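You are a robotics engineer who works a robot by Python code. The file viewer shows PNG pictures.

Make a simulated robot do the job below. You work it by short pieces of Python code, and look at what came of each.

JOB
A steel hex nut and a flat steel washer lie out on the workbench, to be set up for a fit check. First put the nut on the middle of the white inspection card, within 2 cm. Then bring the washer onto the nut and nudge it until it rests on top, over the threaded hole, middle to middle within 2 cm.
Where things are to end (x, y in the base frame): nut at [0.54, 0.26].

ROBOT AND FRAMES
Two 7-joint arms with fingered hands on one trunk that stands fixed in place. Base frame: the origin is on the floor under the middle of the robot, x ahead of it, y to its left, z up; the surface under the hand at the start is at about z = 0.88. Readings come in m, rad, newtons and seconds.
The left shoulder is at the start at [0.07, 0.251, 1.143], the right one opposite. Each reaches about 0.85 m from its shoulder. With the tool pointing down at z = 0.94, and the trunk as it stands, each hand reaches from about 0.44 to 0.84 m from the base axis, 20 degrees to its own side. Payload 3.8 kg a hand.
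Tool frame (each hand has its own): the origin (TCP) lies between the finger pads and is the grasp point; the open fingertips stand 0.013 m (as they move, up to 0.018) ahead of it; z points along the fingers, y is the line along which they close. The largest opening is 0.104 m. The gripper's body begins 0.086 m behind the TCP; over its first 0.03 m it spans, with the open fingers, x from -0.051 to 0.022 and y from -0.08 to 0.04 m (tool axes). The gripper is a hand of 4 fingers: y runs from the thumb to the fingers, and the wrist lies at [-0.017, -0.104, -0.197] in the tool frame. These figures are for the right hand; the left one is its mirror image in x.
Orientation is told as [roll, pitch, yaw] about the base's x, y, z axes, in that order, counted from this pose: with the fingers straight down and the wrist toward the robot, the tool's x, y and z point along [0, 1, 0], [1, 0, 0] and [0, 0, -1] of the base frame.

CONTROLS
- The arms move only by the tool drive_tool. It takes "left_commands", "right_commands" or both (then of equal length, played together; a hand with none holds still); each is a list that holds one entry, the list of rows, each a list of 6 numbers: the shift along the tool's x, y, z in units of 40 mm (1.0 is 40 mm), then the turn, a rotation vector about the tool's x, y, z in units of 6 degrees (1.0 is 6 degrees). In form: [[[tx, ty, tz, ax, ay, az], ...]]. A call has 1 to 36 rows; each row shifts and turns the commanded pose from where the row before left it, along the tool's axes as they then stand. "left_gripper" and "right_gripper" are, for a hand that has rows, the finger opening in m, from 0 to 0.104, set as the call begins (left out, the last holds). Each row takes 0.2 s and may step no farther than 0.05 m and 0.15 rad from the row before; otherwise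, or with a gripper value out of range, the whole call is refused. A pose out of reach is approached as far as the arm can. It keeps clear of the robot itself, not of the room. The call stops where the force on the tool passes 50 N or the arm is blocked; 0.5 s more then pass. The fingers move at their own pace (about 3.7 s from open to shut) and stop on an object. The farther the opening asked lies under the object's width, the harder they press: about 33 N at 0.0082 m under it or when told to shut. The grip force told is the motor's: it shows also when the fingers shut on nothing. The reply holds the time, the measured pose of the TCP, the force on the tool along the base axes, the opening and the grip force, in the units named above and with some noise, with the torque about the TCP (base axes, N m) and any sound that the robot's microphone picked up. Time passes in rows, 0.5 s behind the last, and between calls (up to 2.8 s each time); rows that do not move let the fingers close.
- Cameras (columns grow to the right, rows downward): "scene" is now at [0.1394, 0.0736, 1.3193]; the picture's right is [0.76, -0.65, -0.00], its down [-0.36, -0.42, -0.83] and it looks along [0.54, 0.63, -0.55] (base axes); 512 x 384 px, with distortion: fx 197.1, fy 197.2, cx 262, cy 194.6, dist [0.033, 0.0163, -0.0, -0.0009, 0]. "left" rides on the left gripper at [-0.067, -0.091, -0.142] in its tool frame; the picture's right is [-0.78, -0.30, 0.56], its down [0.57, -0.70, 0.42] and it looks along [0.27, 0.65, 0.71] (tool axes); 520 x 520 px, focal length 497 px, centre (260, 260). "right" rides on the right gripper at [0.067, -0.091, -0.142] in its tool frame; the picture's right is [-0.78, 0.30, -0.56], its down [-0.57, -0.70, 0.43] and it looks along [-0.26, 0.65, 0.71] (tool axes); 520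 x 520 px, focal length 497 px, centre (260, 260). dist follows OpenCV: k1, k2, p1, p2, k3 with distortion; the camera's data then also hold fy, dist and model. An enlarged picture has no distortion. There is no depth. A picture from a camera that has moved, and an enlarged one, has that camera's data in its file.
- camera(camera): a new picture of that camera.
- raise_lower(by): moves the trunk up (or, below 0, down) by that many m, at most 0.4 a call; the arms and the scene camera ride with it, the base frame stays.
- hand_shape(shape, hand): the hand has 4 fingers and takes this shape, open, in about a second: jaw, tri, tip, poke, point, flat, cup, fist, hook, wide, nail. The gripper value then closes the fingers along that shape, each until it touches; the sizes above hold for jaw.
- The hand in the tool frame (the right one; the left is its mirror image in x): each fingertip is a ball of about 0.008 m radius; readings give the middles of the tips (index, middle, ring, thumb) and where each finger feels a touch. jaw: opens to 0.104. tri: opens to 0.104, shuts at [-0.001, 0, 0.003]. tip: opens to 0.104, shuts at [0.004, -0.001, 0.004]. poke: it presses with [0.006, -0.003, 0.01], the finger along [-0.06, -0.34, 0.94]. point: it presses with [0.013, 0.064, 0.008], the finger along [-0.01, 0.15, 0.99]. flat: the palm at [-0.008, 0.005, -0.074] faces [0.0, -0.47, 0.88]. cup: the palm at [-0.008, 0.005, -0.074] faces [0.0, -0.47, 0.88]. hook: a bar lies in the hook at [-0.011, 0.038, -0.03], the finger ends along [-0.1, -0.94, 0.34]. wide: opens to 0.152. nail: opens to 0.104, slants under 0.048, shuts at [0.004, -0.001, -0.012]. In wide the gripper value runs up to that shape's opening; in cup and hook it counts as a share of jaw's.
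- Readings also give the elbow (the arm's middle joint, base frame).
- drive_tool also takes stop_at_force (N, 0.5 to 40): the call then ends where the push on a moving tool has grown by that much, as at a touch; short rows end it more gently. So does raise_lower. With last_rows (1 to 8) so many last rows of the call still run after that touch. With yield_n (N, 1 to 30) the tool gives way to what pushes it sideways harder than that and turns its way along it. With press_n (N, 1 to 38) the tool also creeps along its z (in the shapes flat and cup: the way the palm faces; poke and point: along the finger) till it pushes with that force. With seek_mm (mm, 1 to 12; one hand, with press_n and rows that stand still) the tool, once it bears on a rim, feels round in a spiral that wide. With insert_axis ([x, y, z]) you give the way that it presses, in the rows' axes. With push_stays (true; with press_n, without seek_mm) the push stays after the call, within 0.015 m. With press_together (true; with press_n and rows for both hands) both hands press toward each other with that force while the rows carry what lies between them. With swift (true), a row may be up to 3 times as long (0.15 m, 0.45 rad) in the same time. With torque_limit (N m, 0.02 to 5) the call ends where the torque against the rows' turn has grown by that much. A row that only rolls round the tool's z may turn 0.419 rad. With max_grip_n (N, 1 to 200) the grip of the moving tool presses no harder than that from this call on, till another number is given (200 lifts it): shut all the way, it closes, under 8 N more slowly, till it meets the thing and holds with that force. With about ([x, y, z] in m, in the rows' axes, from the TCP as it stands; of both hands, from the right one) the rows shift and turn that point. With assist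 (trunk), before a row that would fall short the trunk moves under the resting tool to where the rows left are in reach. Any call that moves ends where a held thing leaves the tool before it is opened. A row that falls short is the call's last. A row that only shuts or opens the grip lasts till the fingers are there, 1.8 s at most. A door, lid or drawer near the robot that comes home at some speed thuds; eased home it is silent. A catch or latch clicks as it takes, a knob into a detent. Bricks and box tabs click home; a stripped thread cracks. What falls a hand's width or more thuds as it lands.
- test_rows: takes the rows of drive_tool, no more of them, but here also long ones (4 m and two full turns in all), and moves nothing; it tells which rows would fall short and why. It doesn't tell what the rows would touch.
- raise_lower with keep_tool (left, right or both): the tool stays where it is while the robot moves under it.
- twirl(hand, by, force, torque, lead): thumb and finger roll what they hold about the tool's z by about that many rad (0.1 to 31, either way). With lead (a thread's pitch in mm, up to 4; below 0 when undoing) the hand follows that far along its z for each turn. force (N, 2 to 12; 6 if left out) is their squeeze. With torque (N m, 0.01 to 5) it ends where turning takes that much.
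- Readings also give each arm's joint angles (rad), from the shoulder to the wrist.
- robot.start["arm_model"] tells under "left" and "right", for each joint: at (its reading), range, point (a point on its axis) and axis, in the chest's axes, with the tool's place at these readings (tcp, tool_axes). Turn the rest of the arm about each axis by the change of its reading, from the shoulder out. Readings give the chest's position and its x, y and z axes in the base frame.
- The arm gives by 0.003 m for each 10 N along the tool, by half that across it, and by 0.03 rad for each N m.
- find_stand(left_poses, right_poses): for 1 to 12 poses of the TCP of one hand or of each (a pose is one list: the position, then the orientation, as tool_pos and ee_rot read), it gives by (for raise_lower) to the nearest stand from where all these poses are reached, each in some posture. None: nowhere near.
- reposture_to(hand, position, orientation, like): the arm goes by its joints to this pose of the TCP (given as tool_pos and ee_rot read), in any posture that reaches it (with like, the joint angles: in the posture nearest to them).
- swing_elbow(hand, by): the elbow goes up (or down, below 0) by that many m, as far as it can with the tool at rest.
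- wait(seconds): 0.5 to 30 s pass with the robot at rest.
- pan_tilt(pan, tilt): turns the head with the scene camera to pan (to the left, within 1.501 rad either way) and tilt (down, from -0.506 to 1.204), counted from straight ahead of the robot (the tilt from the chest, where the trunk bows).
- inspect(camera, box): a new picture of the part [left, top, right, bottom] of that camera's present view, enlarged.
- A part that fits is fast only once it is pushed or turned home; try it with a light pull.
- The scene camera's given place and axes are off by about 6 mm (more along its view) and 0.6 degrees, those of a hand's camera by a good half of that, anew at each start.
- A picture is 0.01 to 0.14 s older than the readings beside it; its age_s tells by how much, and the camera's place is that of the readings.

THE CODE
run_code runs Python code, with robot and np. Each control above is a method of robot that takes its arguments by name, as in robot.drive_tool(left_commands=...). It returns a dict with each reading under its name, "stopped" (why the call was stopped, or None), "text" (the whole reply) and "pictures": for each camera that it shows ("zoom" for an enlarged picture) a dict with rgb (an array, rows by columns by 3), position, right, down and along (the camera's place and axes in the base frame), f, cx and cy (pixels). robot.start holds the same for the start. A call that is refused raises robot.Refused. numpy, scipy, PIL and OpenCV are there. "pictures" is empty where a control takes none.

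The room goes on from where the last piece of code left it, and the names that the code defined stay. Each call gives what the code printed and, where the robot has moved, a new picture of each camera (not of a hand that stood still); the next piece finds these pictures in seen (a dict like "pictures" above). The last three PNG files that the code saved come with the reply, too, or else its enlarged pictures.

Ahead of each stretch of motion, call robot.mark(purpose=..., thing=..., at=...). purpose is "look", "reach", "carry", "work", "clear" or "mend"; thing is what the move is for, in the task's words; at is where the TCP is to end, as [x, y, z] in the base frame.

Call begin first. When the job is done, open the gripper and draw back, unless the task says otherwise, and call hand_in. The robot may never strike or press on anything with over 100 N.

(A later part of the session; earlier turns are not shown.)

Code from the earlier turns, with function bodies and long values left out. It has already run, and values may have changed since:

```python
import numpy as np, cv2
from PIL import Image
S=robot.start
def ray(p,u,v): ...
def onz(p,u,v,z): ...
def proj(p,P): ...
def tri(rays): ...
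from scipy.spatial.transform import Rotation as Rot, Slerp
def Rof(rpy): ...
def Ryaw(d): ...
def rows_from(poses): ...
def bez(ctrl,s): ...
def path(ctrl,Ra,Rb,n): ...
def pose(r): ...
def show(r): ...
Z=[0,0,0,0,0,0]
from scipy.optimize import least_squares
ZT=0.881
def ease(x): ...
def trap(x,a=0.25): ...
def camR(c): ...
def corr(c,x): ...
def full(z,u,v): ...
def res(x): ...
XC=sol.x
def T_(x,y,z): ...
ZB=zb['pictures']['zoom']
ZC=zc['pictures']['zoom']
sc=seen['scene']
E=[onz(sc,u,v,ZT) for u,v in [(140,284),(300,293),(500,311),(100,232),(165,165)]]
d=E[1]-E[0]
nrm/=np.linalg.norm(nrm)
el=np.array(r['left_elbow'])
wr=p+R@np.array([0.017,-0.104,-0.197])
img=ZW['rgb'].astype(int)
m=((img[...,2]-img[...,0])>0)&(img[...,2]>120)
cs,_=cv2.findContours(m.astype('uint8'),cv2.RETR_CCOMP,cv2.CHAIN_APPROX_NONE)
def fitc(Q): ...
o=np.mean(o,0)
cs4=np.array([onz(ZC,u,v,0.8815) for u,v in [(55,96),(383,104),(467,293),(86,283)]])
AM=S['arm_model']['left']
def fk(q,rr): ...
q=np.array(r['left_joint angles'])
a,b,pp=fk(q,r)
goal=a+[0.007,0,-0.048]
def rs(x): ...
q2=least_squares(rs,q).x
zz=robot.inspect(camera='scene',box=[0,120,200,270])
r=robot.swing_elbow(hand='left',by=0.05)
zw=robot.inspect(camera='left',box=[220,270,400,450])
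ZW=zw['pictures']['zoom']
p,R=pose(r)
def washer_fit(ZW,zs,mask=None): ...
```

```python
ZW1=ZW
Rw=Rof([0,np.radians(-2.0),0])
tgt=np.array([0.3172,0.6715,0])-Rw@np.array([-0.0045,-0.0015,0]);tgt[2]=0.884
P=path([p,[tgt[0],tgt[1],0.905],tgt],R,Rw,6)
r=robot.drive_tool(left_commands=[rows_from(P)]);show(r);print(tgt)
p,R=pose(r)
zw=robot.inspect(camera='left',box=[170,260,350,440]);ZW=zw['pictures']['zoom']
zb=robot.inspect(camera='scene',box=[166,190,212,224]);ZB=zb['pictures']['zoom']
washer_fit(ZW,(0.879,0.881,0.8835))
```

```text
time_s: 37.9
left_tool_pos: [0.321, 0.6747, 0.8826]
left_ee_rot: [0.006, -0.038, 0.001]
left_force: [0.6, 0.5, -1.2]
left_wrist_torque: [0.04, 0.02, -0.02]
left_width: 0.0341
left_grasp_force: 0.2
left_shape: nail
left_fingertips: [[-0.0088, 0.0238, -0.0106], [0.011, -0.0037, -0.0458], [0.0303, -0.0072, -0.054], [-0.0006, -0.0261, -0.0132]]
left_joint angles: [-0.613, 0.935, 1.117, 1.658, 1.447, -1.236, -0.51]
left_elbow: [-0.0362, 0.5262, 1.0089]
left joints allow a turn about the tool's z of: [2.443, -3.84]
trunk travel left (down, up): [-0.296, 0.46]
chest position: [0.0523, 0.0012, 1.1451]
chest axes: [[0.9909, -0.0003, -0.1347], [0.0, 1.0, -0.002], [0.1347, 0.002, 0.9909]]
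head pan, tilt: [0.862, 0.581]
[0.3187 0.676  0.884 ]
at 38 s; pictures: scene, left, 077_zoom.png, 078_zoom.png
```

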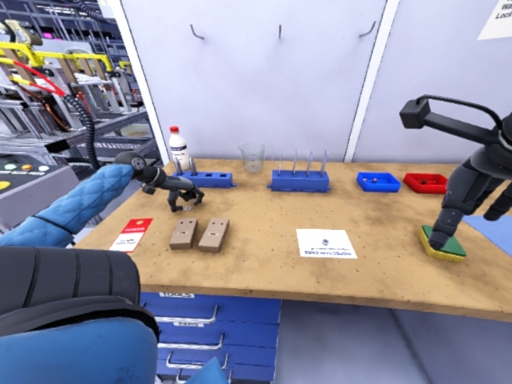

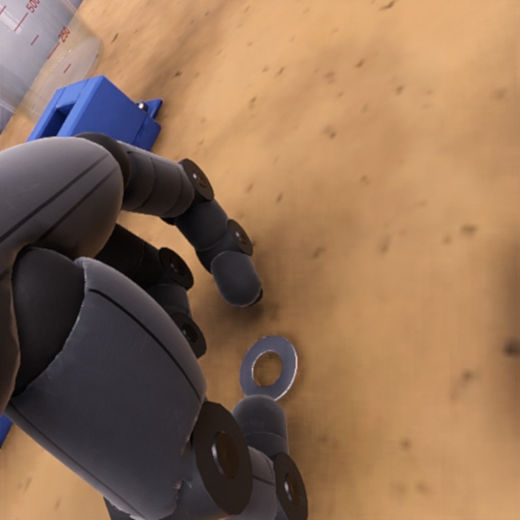

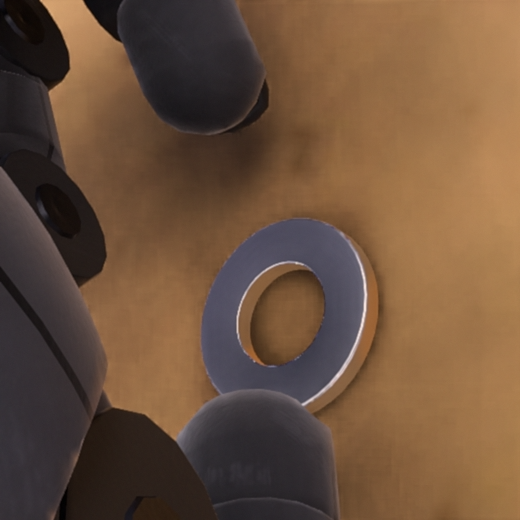

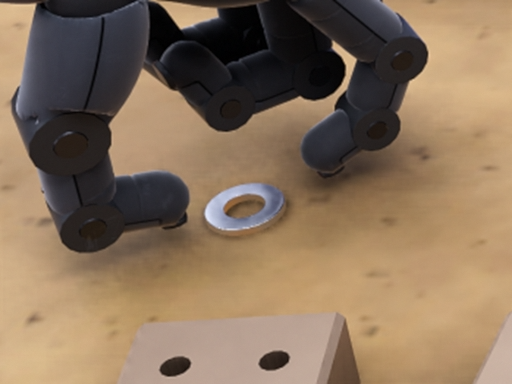

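```python
for zz in (0.879,0.881,0.8835):
    q=onz(corr(ZW,XC),281,313.5,zz);print(q,R.T@(q-p))
q,e=tri([ray(corr(ZW,XC),281,313.5),ray(corr(ZW1,XC),277,284.5)]);print(q,e)
o=[proj(ZB,p+R@np.array(r['left_fingertips'][i]))-np.array(ob) for i,ob in ((0,(325,149)),(3,(163,197)))];print(o);o=np.mean(o,0)
q,e=tri([ray(ZB,245+o[0],206+o[1]),ray(corr(ZW,XC),281,313.5)]);print(q,e,R.T@(q-p))
```

```text
[0.32   0.6728 0.879 ] [-0.0019 -0.0011  0.0035]
[0.3187 0.6718 0.881 ] [-0.0029 -0.0024  0.0015]
[0.317  0.6706 0.8835] [-0.0041 -0.0039 -0.0011]
[0.3168 0.6709 0.8832] [np.float64(0.000385951662966483), np.float64(0.00038595166296654336)]
[array([43.887 ,  4.8021]), array([45.4417,  4.5036])]
[0.3175 0.6712 0.8818] [np.float64(0.0005188973013996273), np.float64(0.0005188973013997636)] [-0.0035 -0.0035  0.0006]
at 38 s; pictures: none, as the robot has not moved
```

```python
r=robot.drive_tool(left_commands=[[T_(0.0004,-0.0011,0.002)]*2+[Z]*6],press_n=3);show(r)
p,R=pose(r)
zw=robot.inspect(camera='left',box=[170,260,350,440]);ZW=zw['pictures']['zoom']
zb=robot.inspect(camera='scene',box=[166,190,212,224]);ZB=zb['pictures']['zoom']
```

```text
time_s: 39.9
left_tool_pos: [0.3186, 0.6763, 0.8772]
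left_ee_rot: [0.007, -0.037, 0.003]
left_force: [-2.1, -0.4, 2.3]
left_mean force: [-0.92, -0.08, 2.88]
left_wrist_torque: [-0.03, 0.1, -0.02]
left_width: 0.0338
left_grasp_force: 0.0
left_shape: nail
left_fingertips: [[-0.0088, 0.0238, -0.0106], [0.011, -0.0037, -0.0458], [0.0303, -0.0072, -0.054], [-0.0006, -0.0262, -0.0131]]
left_touch: [-, -, -, [-0.0043, -0.0239, -0.0038]]
left_joint angles: [-0.609, 0.929, 1.103, 1.648, 1.443, -1.225, -0.525]
left_elbow: [-0.037, 0.5289, 1.0109]
left joints allow a turn about the tool's z of: [1.222, -2.618]
trunk travel left (down, up): [-0.296, 0.46]
chest position: [0.0519, 0.0009, 1.1452]
chest axes: [[0.9909, -0.0002, -0.1343], [0.0, 1.0, -0.0017], [0.1343, 0.0017, 0.9909]]
head pan, tilt: [0.862, 0.581]
at 40 s; pictures: scene, left, 081_zoom.png, 082_zoom.png
```

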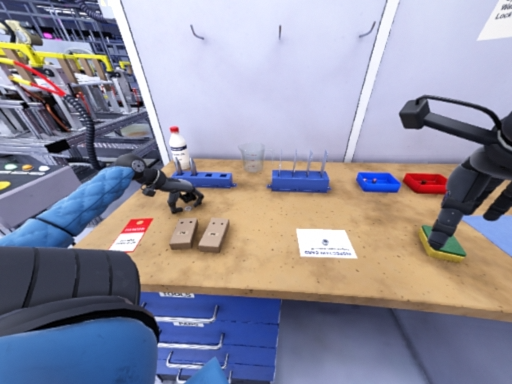

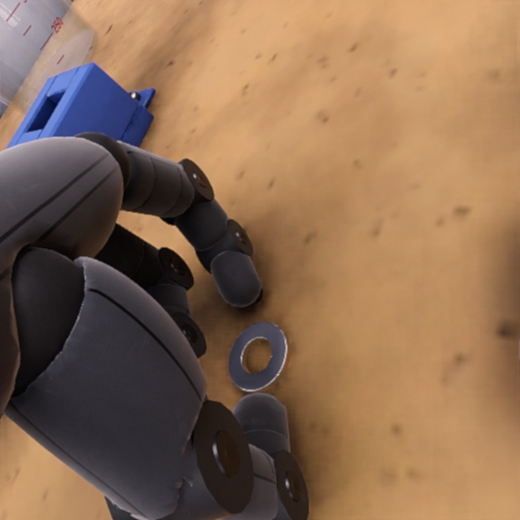

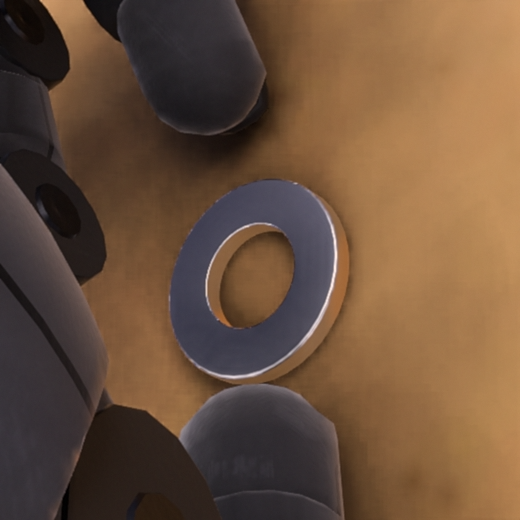

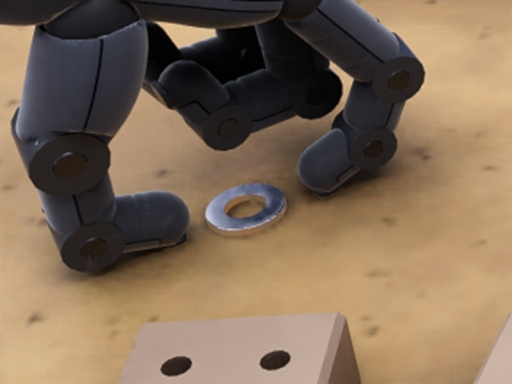

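```python
a=0.037/2/np.radians(6)
r=robot.drive_tool(left_commands=[[[0,0,0.0004/0.04,a,0,0]]*2+[Z]*1],press_n=3);print(r['left_tool_pos'],r['left_ee_rot'],r['left_force'],r.get('left_touch'))
r=robot.drive_tool(left_commands=[[Z]*7],left_gripper=0.0,max_grip_n=5,press_n=3);show(r)
p,R=pose(r)
zw=robot.inspect(camera='left',box=[170,260,350,440]);ZW=zw['pictures']['zoom']
zb=robot.inspect(camera='scene',box=[166,190,212,224]);ZB=zb['pictures']['zoom']
```

```text
[0.319, 0.6758, 0.8768] [0.0, -0.008, 0.001] [0.7, 1.2, 3.6] [[-0.013, 0.0189, -0.004], None, None, [-0.0044, -0.0214, -0.0033]]
time_s: 43.0
left_tool_pos: [0.3179, 0.6745, 0.8757]
left_ee_rot: [-0.001, -0.008, 0.001]
left_force: [-1.2, -1.1, 3.6]
left_mean force: [-1.02, -0.4, 3.28]
left_wrist_torque: [0.01, 0.04, -0.01]
left_width: 0.0174
left_grasp_force: 4.6
left_shape: nail
left_fingertips: [[-0.0082, 0.0136, -0.0111], [0.0117, -0.0029, -0.0556], [0.0301, -0.0065, -0.0622], [-0.001, -0.0183, -0.0136]]
left_touch: [[-0.0036, 0.0106, -0.005], -, -, [-0.0014, -0.0142, -0.0052]]
left_joint angles: [-0.613, 0.949, 1.094, 1.637, 1.442, -1.243, -0.506]
left_elbow: [-0.0308, 0.5269, 1.013]
left joints allow a turn about the tool's z of: [1.222, -2.443]
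trunk travel left (down, up): [-0.296, 0.46]
chest position: [0.052, 0.0008, 1.1452]
chest axes: [[0.9909, -0.0002, -0.1344], [0.0, 1.0, -0.0017], [0.1344, 0.0017, 0.9909]]
head pan, tilt: [0.862, 0.581]
at 43 s; pictures: scene, left, 086_zoom.png, 087_zoom.png
```

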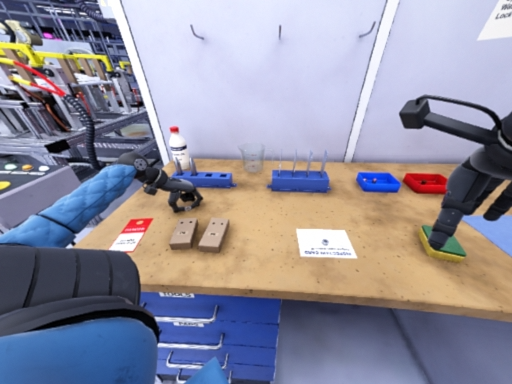

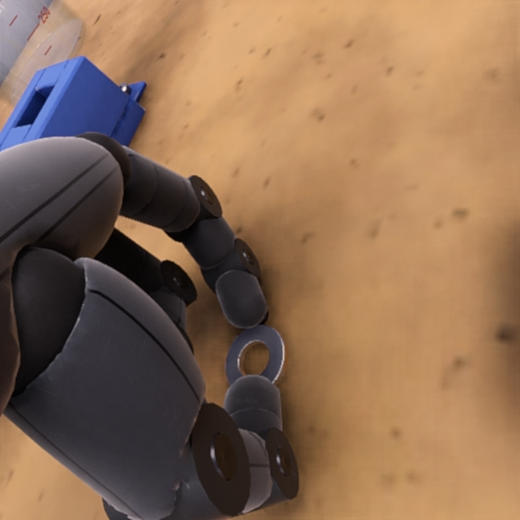

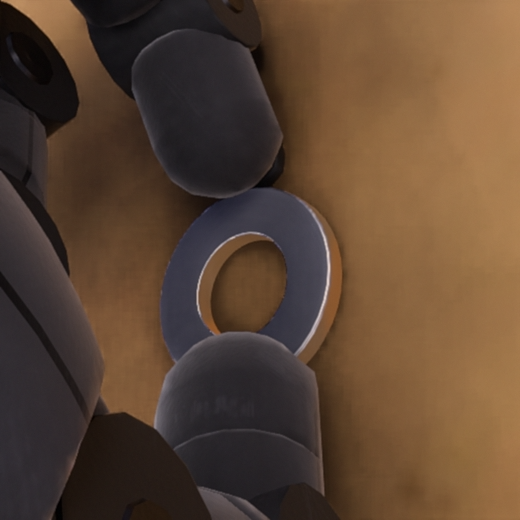

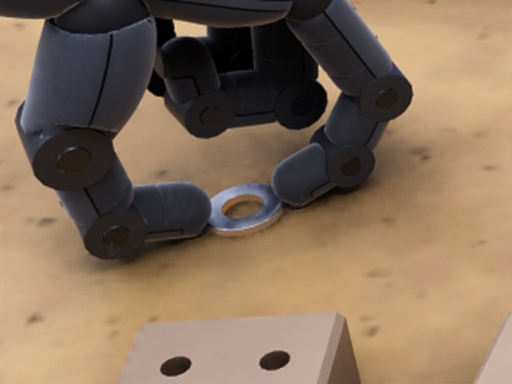

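```python
ZWg=ZW
q=onz(corr(ZW,XC),242,286,0.8825);print(R.T@(q-p))
robot.mark(purpose='carry',thing='flat steel washer',at=[0.542,0.264,0.885])
r=robot.drive_tool(left_commands=[[T_(0,0,-0.006),T_(0,0,-0.008),T_(0,0,-0.004)]]);show(r)
p,R=pose(r)
zw=robot.inspect(camera='left',box=[170,260,350,440]);ZW=zw['pictures']['zoom']
zb=robot.inspect(camera='scene',box=[166,190,212,224]);ZB=zb['pictures']['zoom']
```

```text
[-0.0012 -0.0002 -0.0068]
time_s: 44.0
left_tool_pos: [0.3189, 0.675, 0.8936]
left_ee_rot: [0.002, 0.0, 0.003]
left_force: [-0.3, 0.6, -0.2]
left_wrist_torque: [-0.01, -0.01, -0.03]
left_width: 0.0173
left_grasp_force: 5.7
left_shape: nail
left_fingertips: [[-0.0082, 0.0136, -0.0111], [0.0117, -0.0029, -0.0556], [0.0301, -0.0065, -0.0622], [0.0, -0.0188, -0.0133]]
left_touch: [[-0.0037, 0.0098, -0.0054], -, -, [-0.0012, -0.0144, -0.0048]]
left_joint angles: [-0.62, 0.967, 1.134, 1.653, 1.442, -1.283, -0.483]
left_elbow: [-0.0309, 0.5307, 1.0186]
left joints allow a turn about the tool's z of: [2.443, -3.84]
trunk travel left (down, up): [-0.296, 0.46]
chest position: [0.0524, 0.0012, 1.1451]
chest axes: [[0.9909, -0.0003, -0.1347], [0.0, 1.0, -0.002], [0.1347, 0.002, 0.9909]]
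head pan, tilt: [0.862, 0.581]
at 44 s; pictures: scene, left, 090_zoom.png, 091_zoom.png
```

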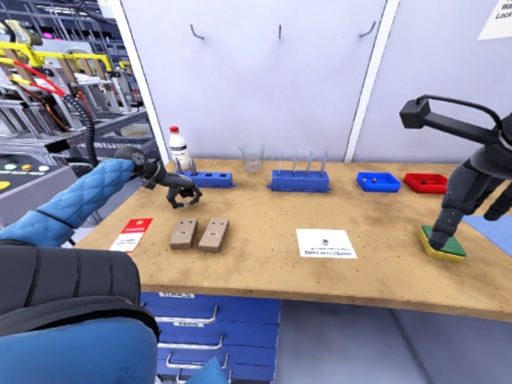

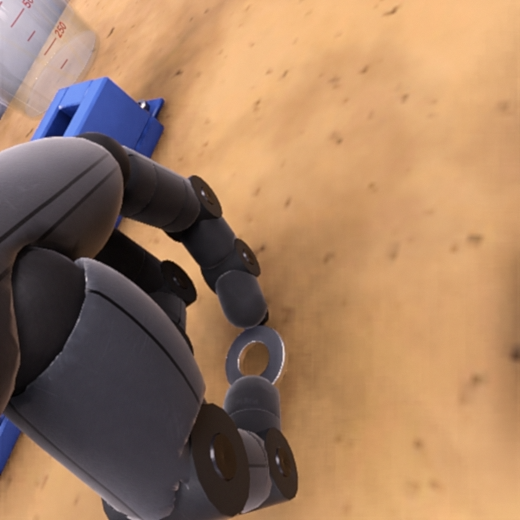

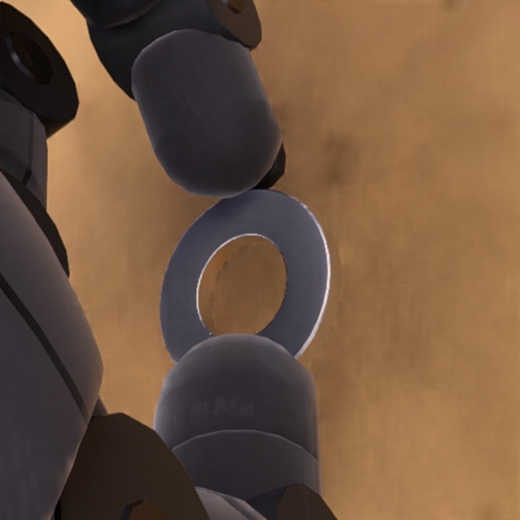

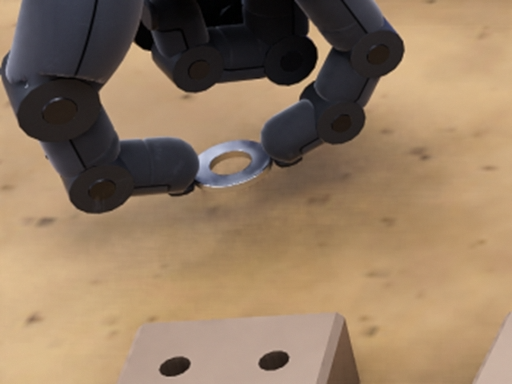

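```python
tgt=np.array([0.5425,0.279,0.898])
robot.mark(purpose='carry',thing='flat steel washer',at=[0.5425,0.264,0.885])
P=path([p,[0.50,0.65,0.908],[0.53,0.50,0.908],tgt],R,Ryaw(0),24)
rows=rows_from(P)
print(np.array([q for q,_ in P])[::2])
t=robot.test_rows(left_commands=[rows]);print(t['text'])
if 'every row is in reach' in t['text']:
    r=robot.drive_tool(left_commands=[rows]);show(r);print(tgt)
    p,R=pose(r)
    zw=robot.inspect(camera='left',box=[200,260,380,440]);ZW=zw['pictures']['zoom']
    zb=robot.inspect(camera='scene',box=[300,220,355,261]);ZB=zb['pictures']['zoom']
```

```text
[[0.3189 0.675  0.8936]
 [0.3274 0.6737 0.8943]
 [0.3519 0.6687 0.8962]
 [0.3896 0.6559 0.899 ]
 [0.4341 0.6293 0.9021]
 [0.4748 0.5847 0.9044]
 [0.5038 0.5266 0.905 ]
 [0.5215 0.464  0.9043]
 [0.5316 0.4042 0.9028]
 [0.5373 0.3524 0.901 ]
 [0.5404 0.3126 0.8995]
 [0.542  0.2875 0.8984]
 [0.5425 0.279  0.898 ]]
every row is in reach
left fingertips at the last pose, as now bent (base frame): [[0.557, 0.272, 0.91], [0.54, 0.291, 0.953], [0.537, 0.31, 0.96], [0.524, 0.28, 0.911]]
time_s: 49.1
left_tool_pos: [0.5434, 0.2803, 0.8978]
left_ee_rot: [0.002, -0.002, 0.003]
left_force: [-0.7, 0.5, -0.2]
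left_wrist_torque: [-0.01, 0.02, -0.02]
left_width: 0.0176
left_grasp_force: 5.6
left_shape: nail
left_fingertips: [[-0.0094, 0.0152, -0.011], [0.0117, -0.0029, -0.0556], [0.03, -0.0048, -0.0635], [-0.0025, -0.0191, -0.0136]]
left_touch: [[-0.0038, 0.0102, -0.005], -, -, [-0.0011, -0.0146, -0.0051]]
left_joint angles: [-0.866, 2.231, 0.689, 2.065, 0.941, -0.815, 1.436]
left_elbow: [0.2626, 0.4955, 1.2395]
left joints allow a turn about the tool's z of: [0.349, -1.396]
trunk travel left (down, up): [-0.296, 0.46]
chest position: [0.0542, 0.0004, 1.1447]
chest axes: [[0.9907, -0.0002, -0.1361], [0.0, 1.0, -0.0012], [0.1361, 0.0012, 0.9907]]
head pan, tilt: [0.862, 0.581]
[0.5425 0.279  0.898 ]
at 49 s; pictures: scene, left, 095_zoom.png, 096_zoom.png
```

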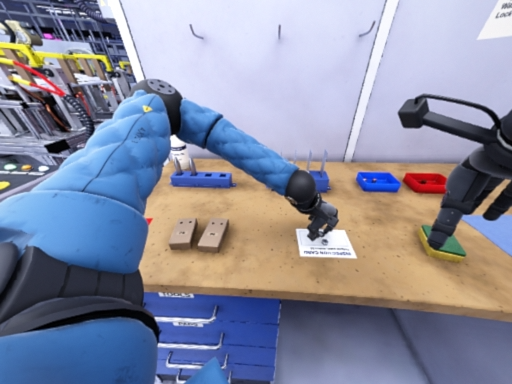

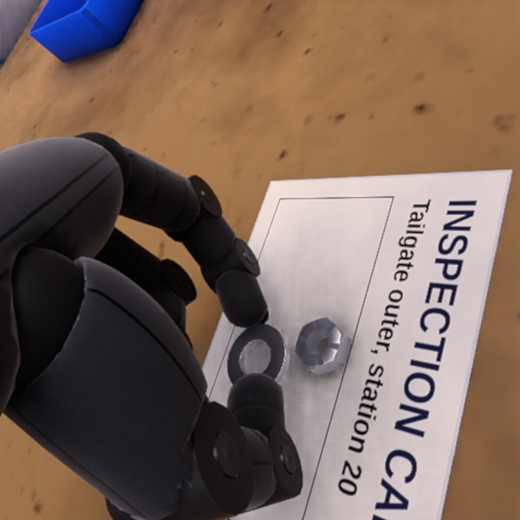

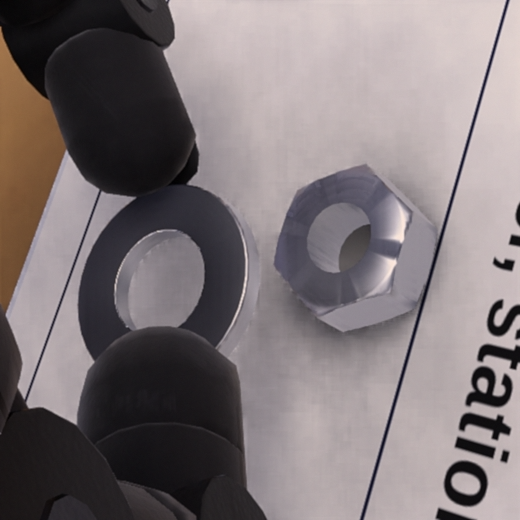

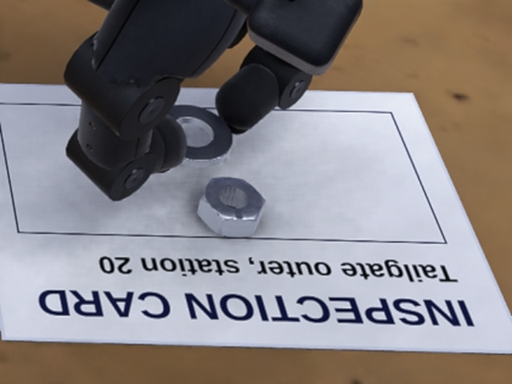

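```python
C=corr(ZW,XC)
w,e=tri([ray(C,159.5,282),ray(ZB,193,130)]);n,e2=tri([ray(C,339,237.5),ray(ZB,234,196.5)])
print(w,e,n,e2,n-w)
w2=onz(C,159.5,282,p[2]+0.0066);n2=onz(C,339,237.5,0.8895);print(w2,n2,n2-w2)
```

```text
[0.5388 0.2774 0.9069] [np.float64(0.0011611495548780962), np.float64(0.0011611495548781102)] [0.5387 0.2596 0.8929] [np.float64(0.000769286204832183), np.float64(0.000769286204832346)] [-0.0002 -0.0178 -0.014 ]
[0.5401 0.2774 0.9044] [0.5409 0.26   0.8895] [ 0.0008 -0.0174 -0.0149]
at 49 s; pictures: none, as the robot has not moved
```

```python
tgt=p+[0.0003,-0.0176,-0.009]
P=path([p,p+[0.0003,-0.0176,0],tgt],R,R,6)
r=robot.drive_tool(left_commands=[rows_from(P)]);show(r);print(tgt)
p,R=pose(r)
zw=robot.inspect(camera='left',box=[200,290,320,410]);ZW=zw['pictures']['zoom']
zb=robot.inspect(camera='scene',box=[305,226,345,256]);ZB=zb['pictures']['zoom']
```

```text
time_s: 50.7
left_tool_pos: [0.5452, 0.2625, 0.8894]
left_ee_rot: [0.002, -0.002, 0.003]
left_force: [0.2, -0.4, 0.0]
left_wrist_torque: [0.01, -0.01, 0.0]
left_width: 0.0172
left_grasp_force: 5.2
left_shape: nail
left_fingertips: [[-0.0082, 0.0144, -0.0124], [0.0117, -0.0029, -0.0556], [0.03, -0.0048, -0.0635], [0.0003, -0.0193, -0.0127]]
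left_touch: [[-0.0039, 0.0106, -0.004], -, -, [-0.0012, -0.014, -0.0053]]
left_joint angles: [-0.927, 2.272, 0.735, 2.059, 0.908, -0.841, 1.496]
left_elbow: [0.2716, 0.4823, 1.2331]
left joints allow a turn about the tool's z of: [0.524, -1.047]
trunk travel left (down, up): [-0.296, 0.46]
chest position: [0.0543, 0.0004, 1.1447]
chest axes: [[0.9907, -0.0002, -0.1361], [0.0, 1.0, -0.0012], [0.1361, 0.0012, 0.9907]]
head pan, tilt: [0.862, 0.581]
[0.5437 0.2627 0.8888]
at 51 s; pictures: scene, left, 099_zoom.png, 100_zoom.png
```

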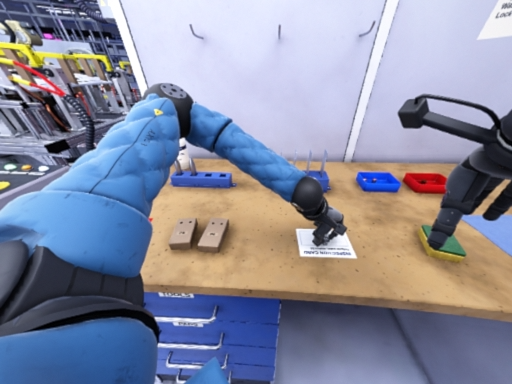

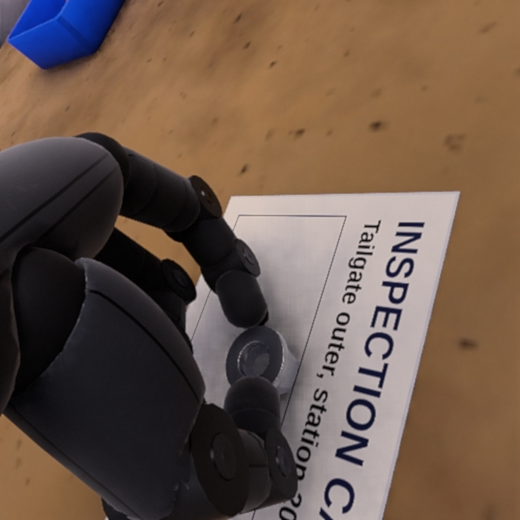

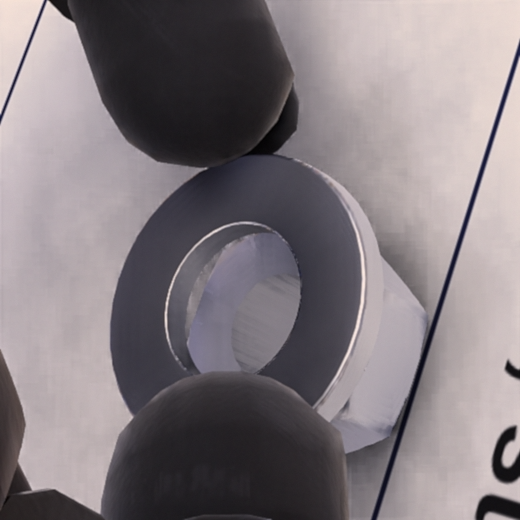

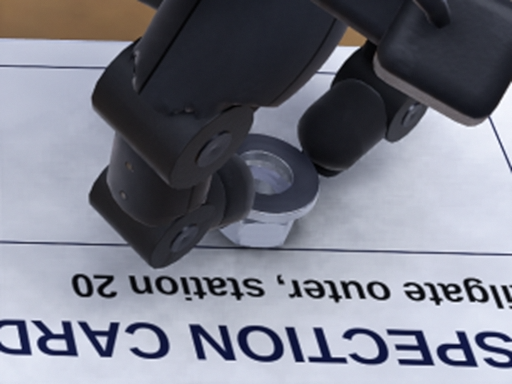

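```python
r=robot.drive_tool(left_commands=[[T_(0,-0.0001,0.0009)]*5],stop_at_force=1.5);show(r)
p,R=pose(r)
zw=robot.inspect(camera='left',box=[200,290,320,410]);ZW=zw['pictures']['zoom']
zb=robot.inspect(camera='scene',box=[305,226,345,256]);ZB=zb['pictures']['zoom']
```

```text
time_s: 52.0
left_tool_pos: [0.5429, 0.2612, 0.8846]
left_ee_rot: [0.001, -0.002, 0.003]
left_force: [0.8, 0.4, 0.5]
left_wrist_torque: [-0.02, -0.01, -0.03]
left_width: 0.0173
left_grasp_force: 4.9
left_shape: nail
left_fingertips: [[-0.0082, 0.0144, -0.0124], [0.0117, -0.0029, -0.0556], [0.03, -0.0048, -0.0635], [-0.0018, -0.0197, -0.0134]]
left_touch: [[-0.0046, 0.0106, -0.005], -, -, [-0.0023, -0.0135, -0.0048]]
left_joint angles: [-0.935, 2.272, 0.735, 2.063, 0.89, -0.841, 1.51]
left_elbow: [0.2763, 0.4829, 1.2318]
left joints allow a turn about the tool's z of: [0.524, -1.047]
trunk travel left (down, up): [-0.296, 0.46]
chest position: [0.0543, 0.0003, 1.1447]
chest axes: [[0.9907, -0.0001, -0.1361], [0.0, 1.0, -0.0011], [0.1361, 0.0011, 0.9907]]
head pan, tilt: [0.862, 0.581]
at 52 s; pictures: scene, left, 103_zoom.png, 104_zoom.png
```

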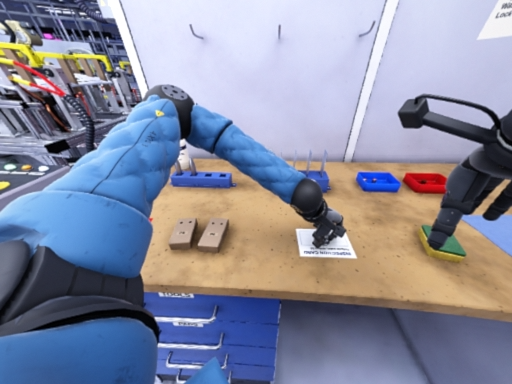

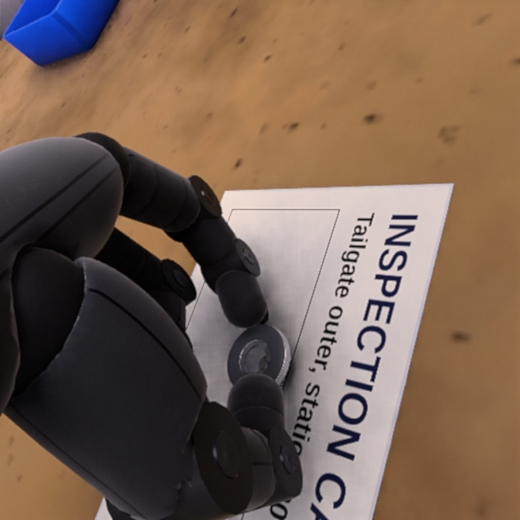

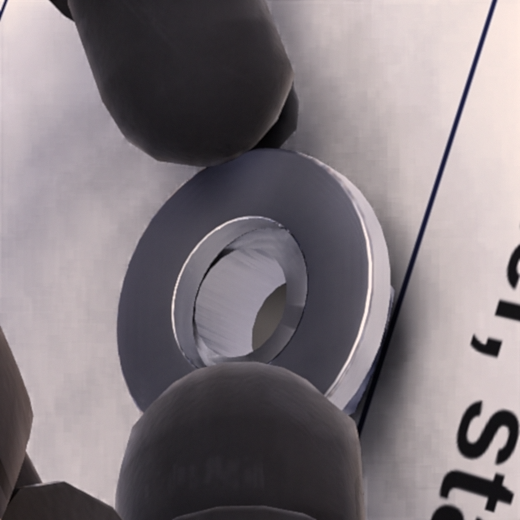

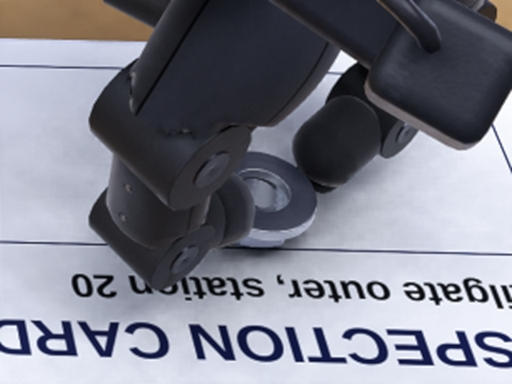

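```python
C=corr(ZW,XC)
w2=onz(C,240,295,0.8921);n2=onz(C,242,305,0.8895);d=R.T@(n2-w2);print(d)
robot.mark(purpose='work',thing='flat steel washer',at=[0.543,0.2625,0.8846])
r=robot.drive_tool(left_commands=[[T_(d[0]/2,d[1]/2,0)]*2+[Z]*2]);show(r)
p,R=pose(r)
zw=robot.inspect(camera='left',box=[200,290,320,410]);ZW=zw['pictures']['zoom']
zb=robot.inspect(camera='scene',box=[305,226,345,256]);ZB=zb['pictures']['zoom']
```

```text
[0.0014 0.0008 0.0026]
time_s: 52.9
left_tool_pos: [0.5435, 0.2631, 0.8851]
left_ee_rot: [0.002, -0.002, 0.003]
left_force: [-0.9, 0.1, 0.1]
left_mean force: [0.1, 0.23, -0.02]
left_wrist_torque: [0.0, 0.01, -0.02]
left_width: 0.0173
left_grasp_force: 4.6
left_shape: nail
left_fingertips: [[-0.0074, 0.0148, -0.0131], [0.0117, -0.0029, -0.0556], [0.03, -0.0048, -0.0635], [-0.0018, -0.0197, -0.0134]]
left_touch: [[-0.0042, 0.0101, -0.0051], -, -, [-0.0027, -0.0136, -0.0046]]
left_joint angles: [-0.935, 2.271, 0.733, 2.058, 0.894, -0.838, 1.503]
left_elbow: [0.2736, 0.4827, 1.2332]
left joints allow a turn about the tool's z of: [0.524, -1.047]
trunk travel left (down, up): [-0.296, 0.46]
chest position: [0.0543, 0.0003, 1.1447]
chest axes: [[0.9907, -0.0002, -0.1361], [0.0, 1.0, -0.0012], [0.1361, 0.0012, 0.9907]]
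head pan, tilt: [0.862, 0.581]
at 53 s; pictures: scene, 107_zoom.png, 108_zoom.png
```

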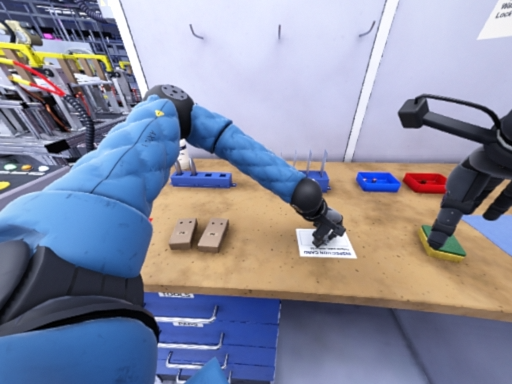

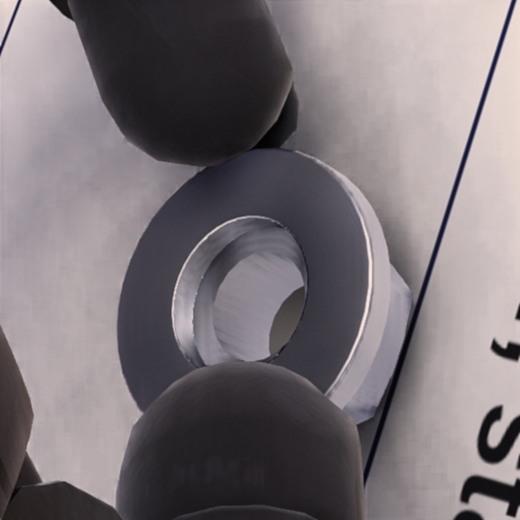

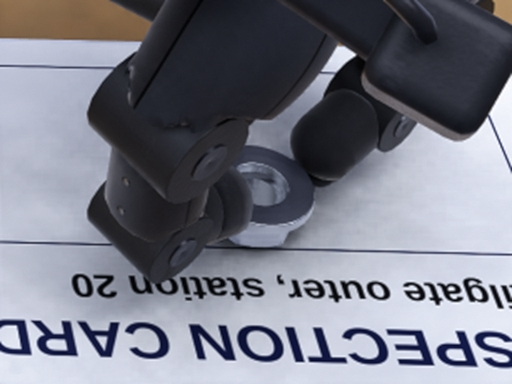

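```python
r=robot.drive_tool(left_commands=[[T_(0.0001,0.0001,0.0005)]*3+[Z]*2],stop_at_force=1.5);show(r)
p,R=pose(r)
zw=robot.inspect(camera='left',box=[200,290,320,410]);ZW=zw['pictures']['zoom']
zb=robot.inspect(camera='scene',box=[305,226,345,256]);ZB=zb['pictures']['zoom']
```

```text
time_s: 54.4
left_tool_pos: [0.5432, 0.2628, 0.8846]
left_ee_rot: [0.002, -0.002, 0.003]
left_force: [0.4, -0.1, 0.1]
left_mean force: [-0.28, 0.3, 2.76]
left_wrist_torque: [-0.03, -0.02, 0.0]
left_width: 0.0178
left_grasp_force: 5.2
left_shape: nail
left_fingertips: [[-0.0095, 0.015, -0.0117], [0.0117, -0.0029, -0.0556], [0.03, -0.0048, -0.0635], [0.0001, -0.0193, -0.0133]]
left_touch: [[-0.004, 0.0093, -0.0057], -, -, [-0.0009, -0.0138, -0.0063]]
left_joint angles: [-0.935, 2.272, 0.733, 2.058, 0.892, -0.838, 1.504]
left_elbow: [0.2751, 0.4844, 1.2309]
left joints allow a turn about the tool's z of: [0.524, -1.047]
trunk travel left (down, up): [-0.296, 0.46]
chest position: [0.0543, 0.0004, 1.1447]
chest axes: [[0.9907, -0.0002, -0.1361], [0.0, 1.0, -0.0012], [0.1361, 0.0012, 0.9907]]
head pan, tilt: [0.862, 0.581]
stopped in row 5 (left hand): the force on the tool changed by as much as was asked; the commanded pose now lies on the row's line, as far along as the tool got
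at 54 s; pictures: scene, 111_zoom.png, 112_zoom.png
```

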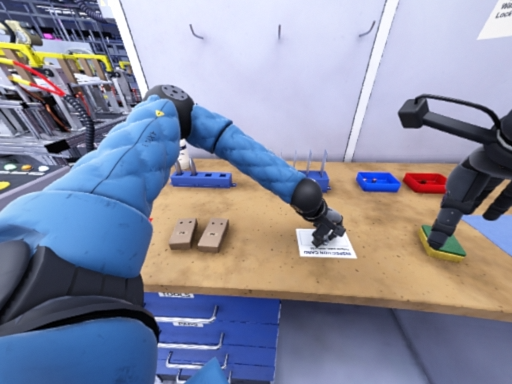

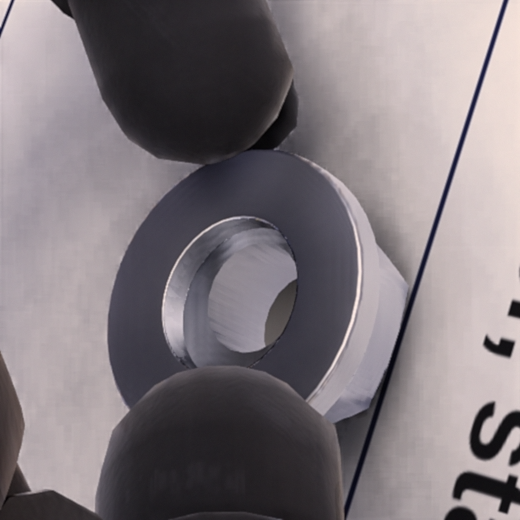

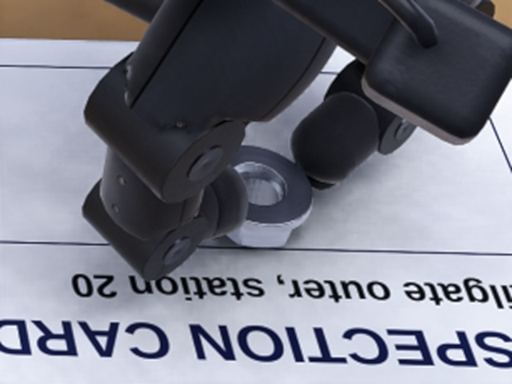

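```python
tgt=np.array([0.505,0.335,1.0])
robot.mark(purpose='clear',thing='flat steel washer',at=[float(x) for x in tgt])
P=path([p,p+[0,0,0.05],p+[0,0,0.09],tgt],R,R,10)
r=robot.drive_tool(left_commands=[[Z]*5+rows_from(P)],left_gripper=0.042);show(r)
p,R=pose(r)
c=robot.camera(camera='left')['pictures']['left']
u,v=proj(corr(c,XC),[0.541,0.261,0.889]);print(u,v)
u=min(max(u,45),475);v=min(max(v,45),475)
zw=robot.inspect(camera='left',box=[int(u-44),int(v-44),int(u+44),int(v+44)]);ZW=zw['pictures']['zoom']
zb=robot.inspect(camera='scene',box=[305,226,345,256]);ZB=zb['pictures']['zoom']
zc=robot.inspect(camera='scene',box=[288,218,364,268]);ZC=zc['pictures']['zoom']
```

```text
time_s: 58.6
left_tool_pos: [0.5068, 0.3358, 1.0001]
left_ee_rot: [0.002, -0.002, 0.003]
left_force: [0.5, 0.6, -1.1]
left_wrist_torque: [0.01, -0.01, 0.0]
left_width: 0.0426
left_grasp_force: 0.1
left_shape: nail
left_fingertips: [[-0.01, 0.0283, -0.0115], [0.0107, -0.0026, -0.0458], [0.0307, -0.0069, -0.0537], [-0.0004, -0.0299, -0.0129]]
left_joint angles: [-0.482, 1.974, 0.642, 2.154, 1.285, -0.974, 1.021]
left_elbow: [0.1738, 0.5417, 1.2482]
left joints allow a turn about the tool's z of: [3.491, -2.269]
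trunk travel left (down, up): [-0.296, 0.46]
chest position: [0.054, 0.0006, 1.1447]
chest axes: [[0.9907, -0.0002, -0.1358], [0.0, 1.0, -0.0014], [0.1358, 0.0014, 0.9907]]
head pan, tilt: [0.862, 0.581]
473.43937435888347 289.3374448524415
at 59 s; pictures: scene, left, 116_zoom.png, 117_zoom.png, 118_zoom.png
```

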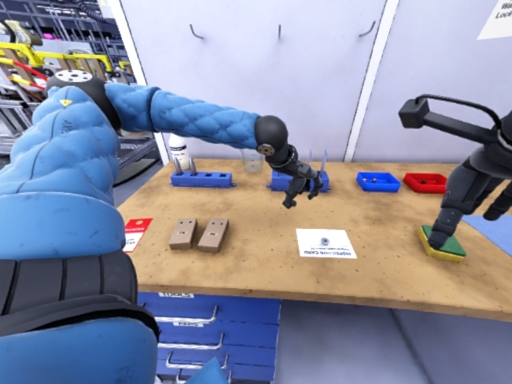

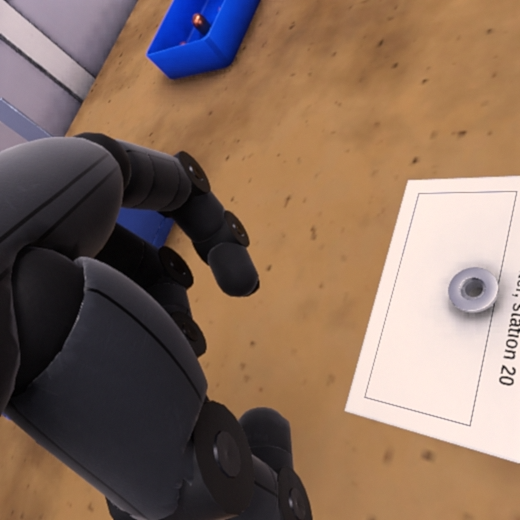

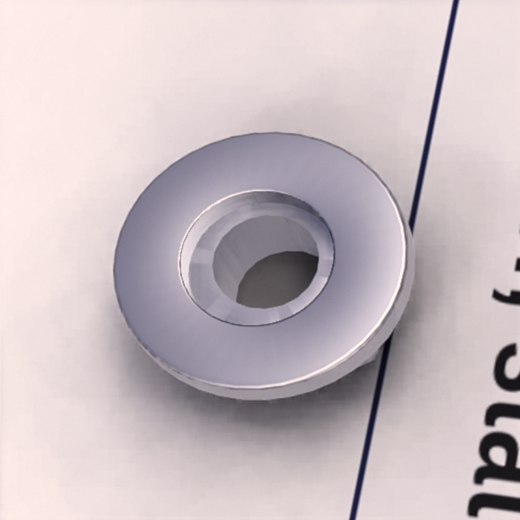

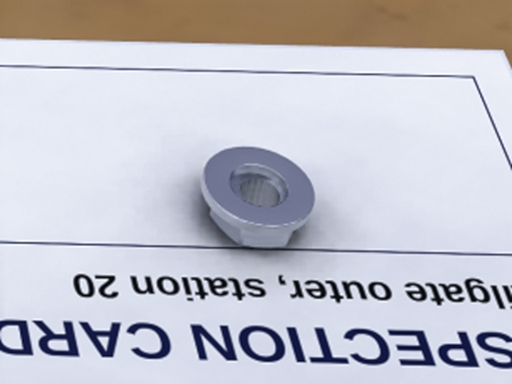

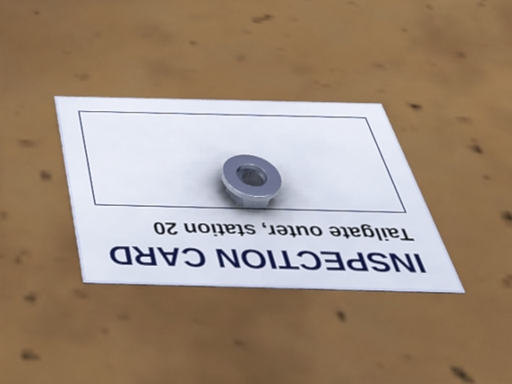

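```python
C=corr(ZW,XC)
w=onz(C,257,258,0.8921);n=onz(C,265.5,262,0.8895);print('washer',w,'nut',n,'off mm',1000*np.linalg.norm((w-n)[:2]))
cm=np.mean([onz(ZC,u,v,0.8815) for u,v in [(54,96),(381,104),(465,293),(84,283)]],0);ws=onz(ZC,251.5,175,0.8921)
print('card mid',cm,'stack',ws,'mm',1000*np.linalg.norm((cm-ws)[:2]))
a=S['pictures']['scene']['rgb'][120:300,100:512];b=seen['scene']['rgb'][120:300,100:512]
Image.fromarray(np.vstack([a,b])).resize((1236,1080),Image.LANCZOS).save('a.png')
```

```text
washer [0.54   0.2613 0.8921] nut [0.5406 0.2608 0.8895] off mm 0.6993113157699152
card mid [0.5427 0.265  0.8815] stack [0.5413 0.2619 0.8921] mm 3.3570462264810748
at 59 s; pictures: a.png
```

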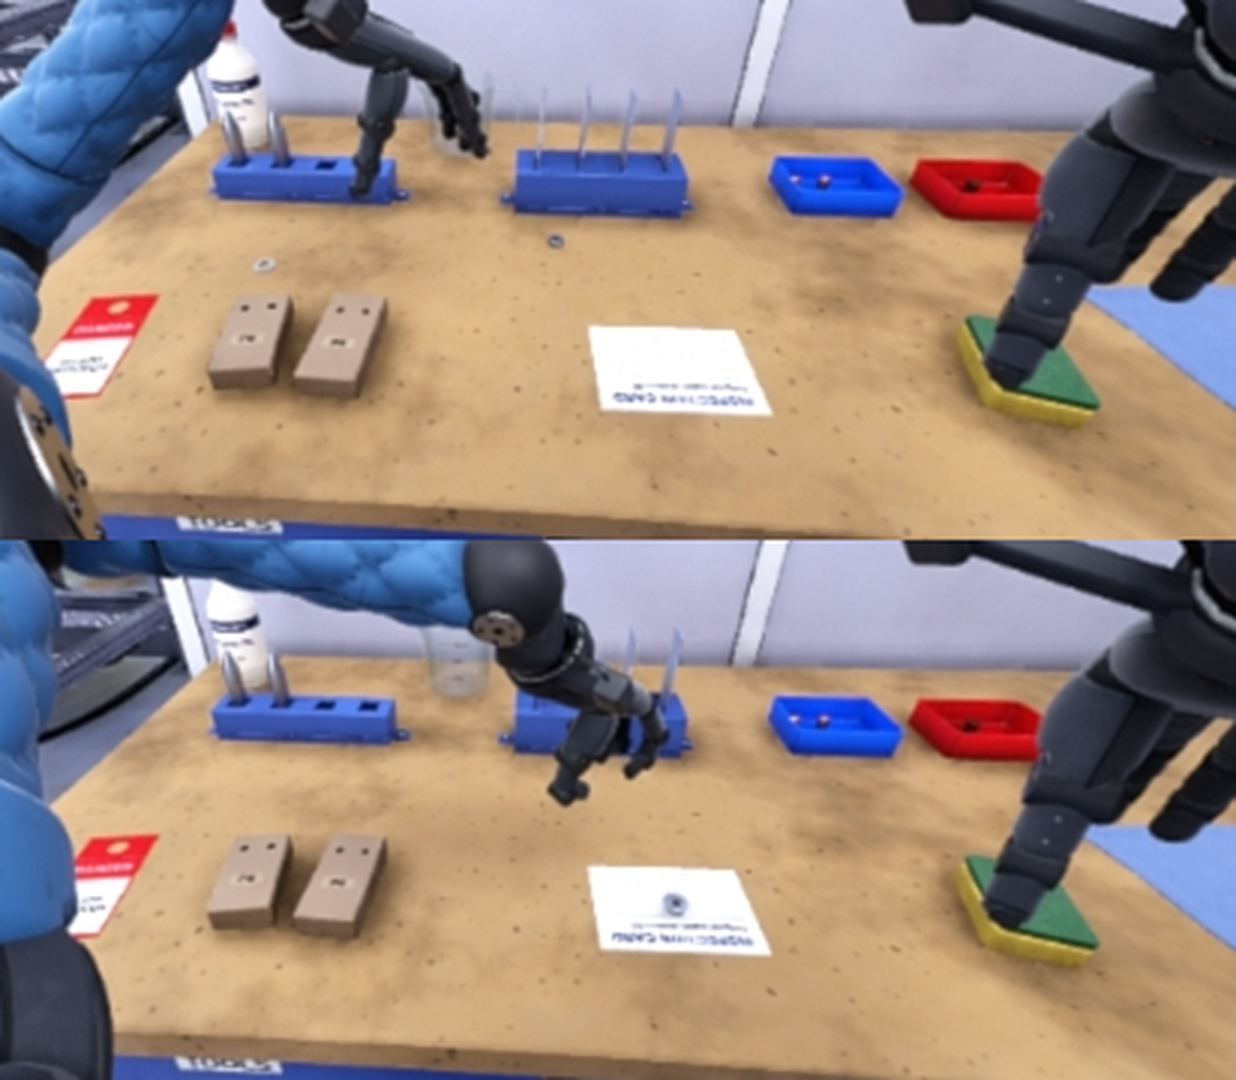

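Request:
hand_in()

```text
Handed in.
```

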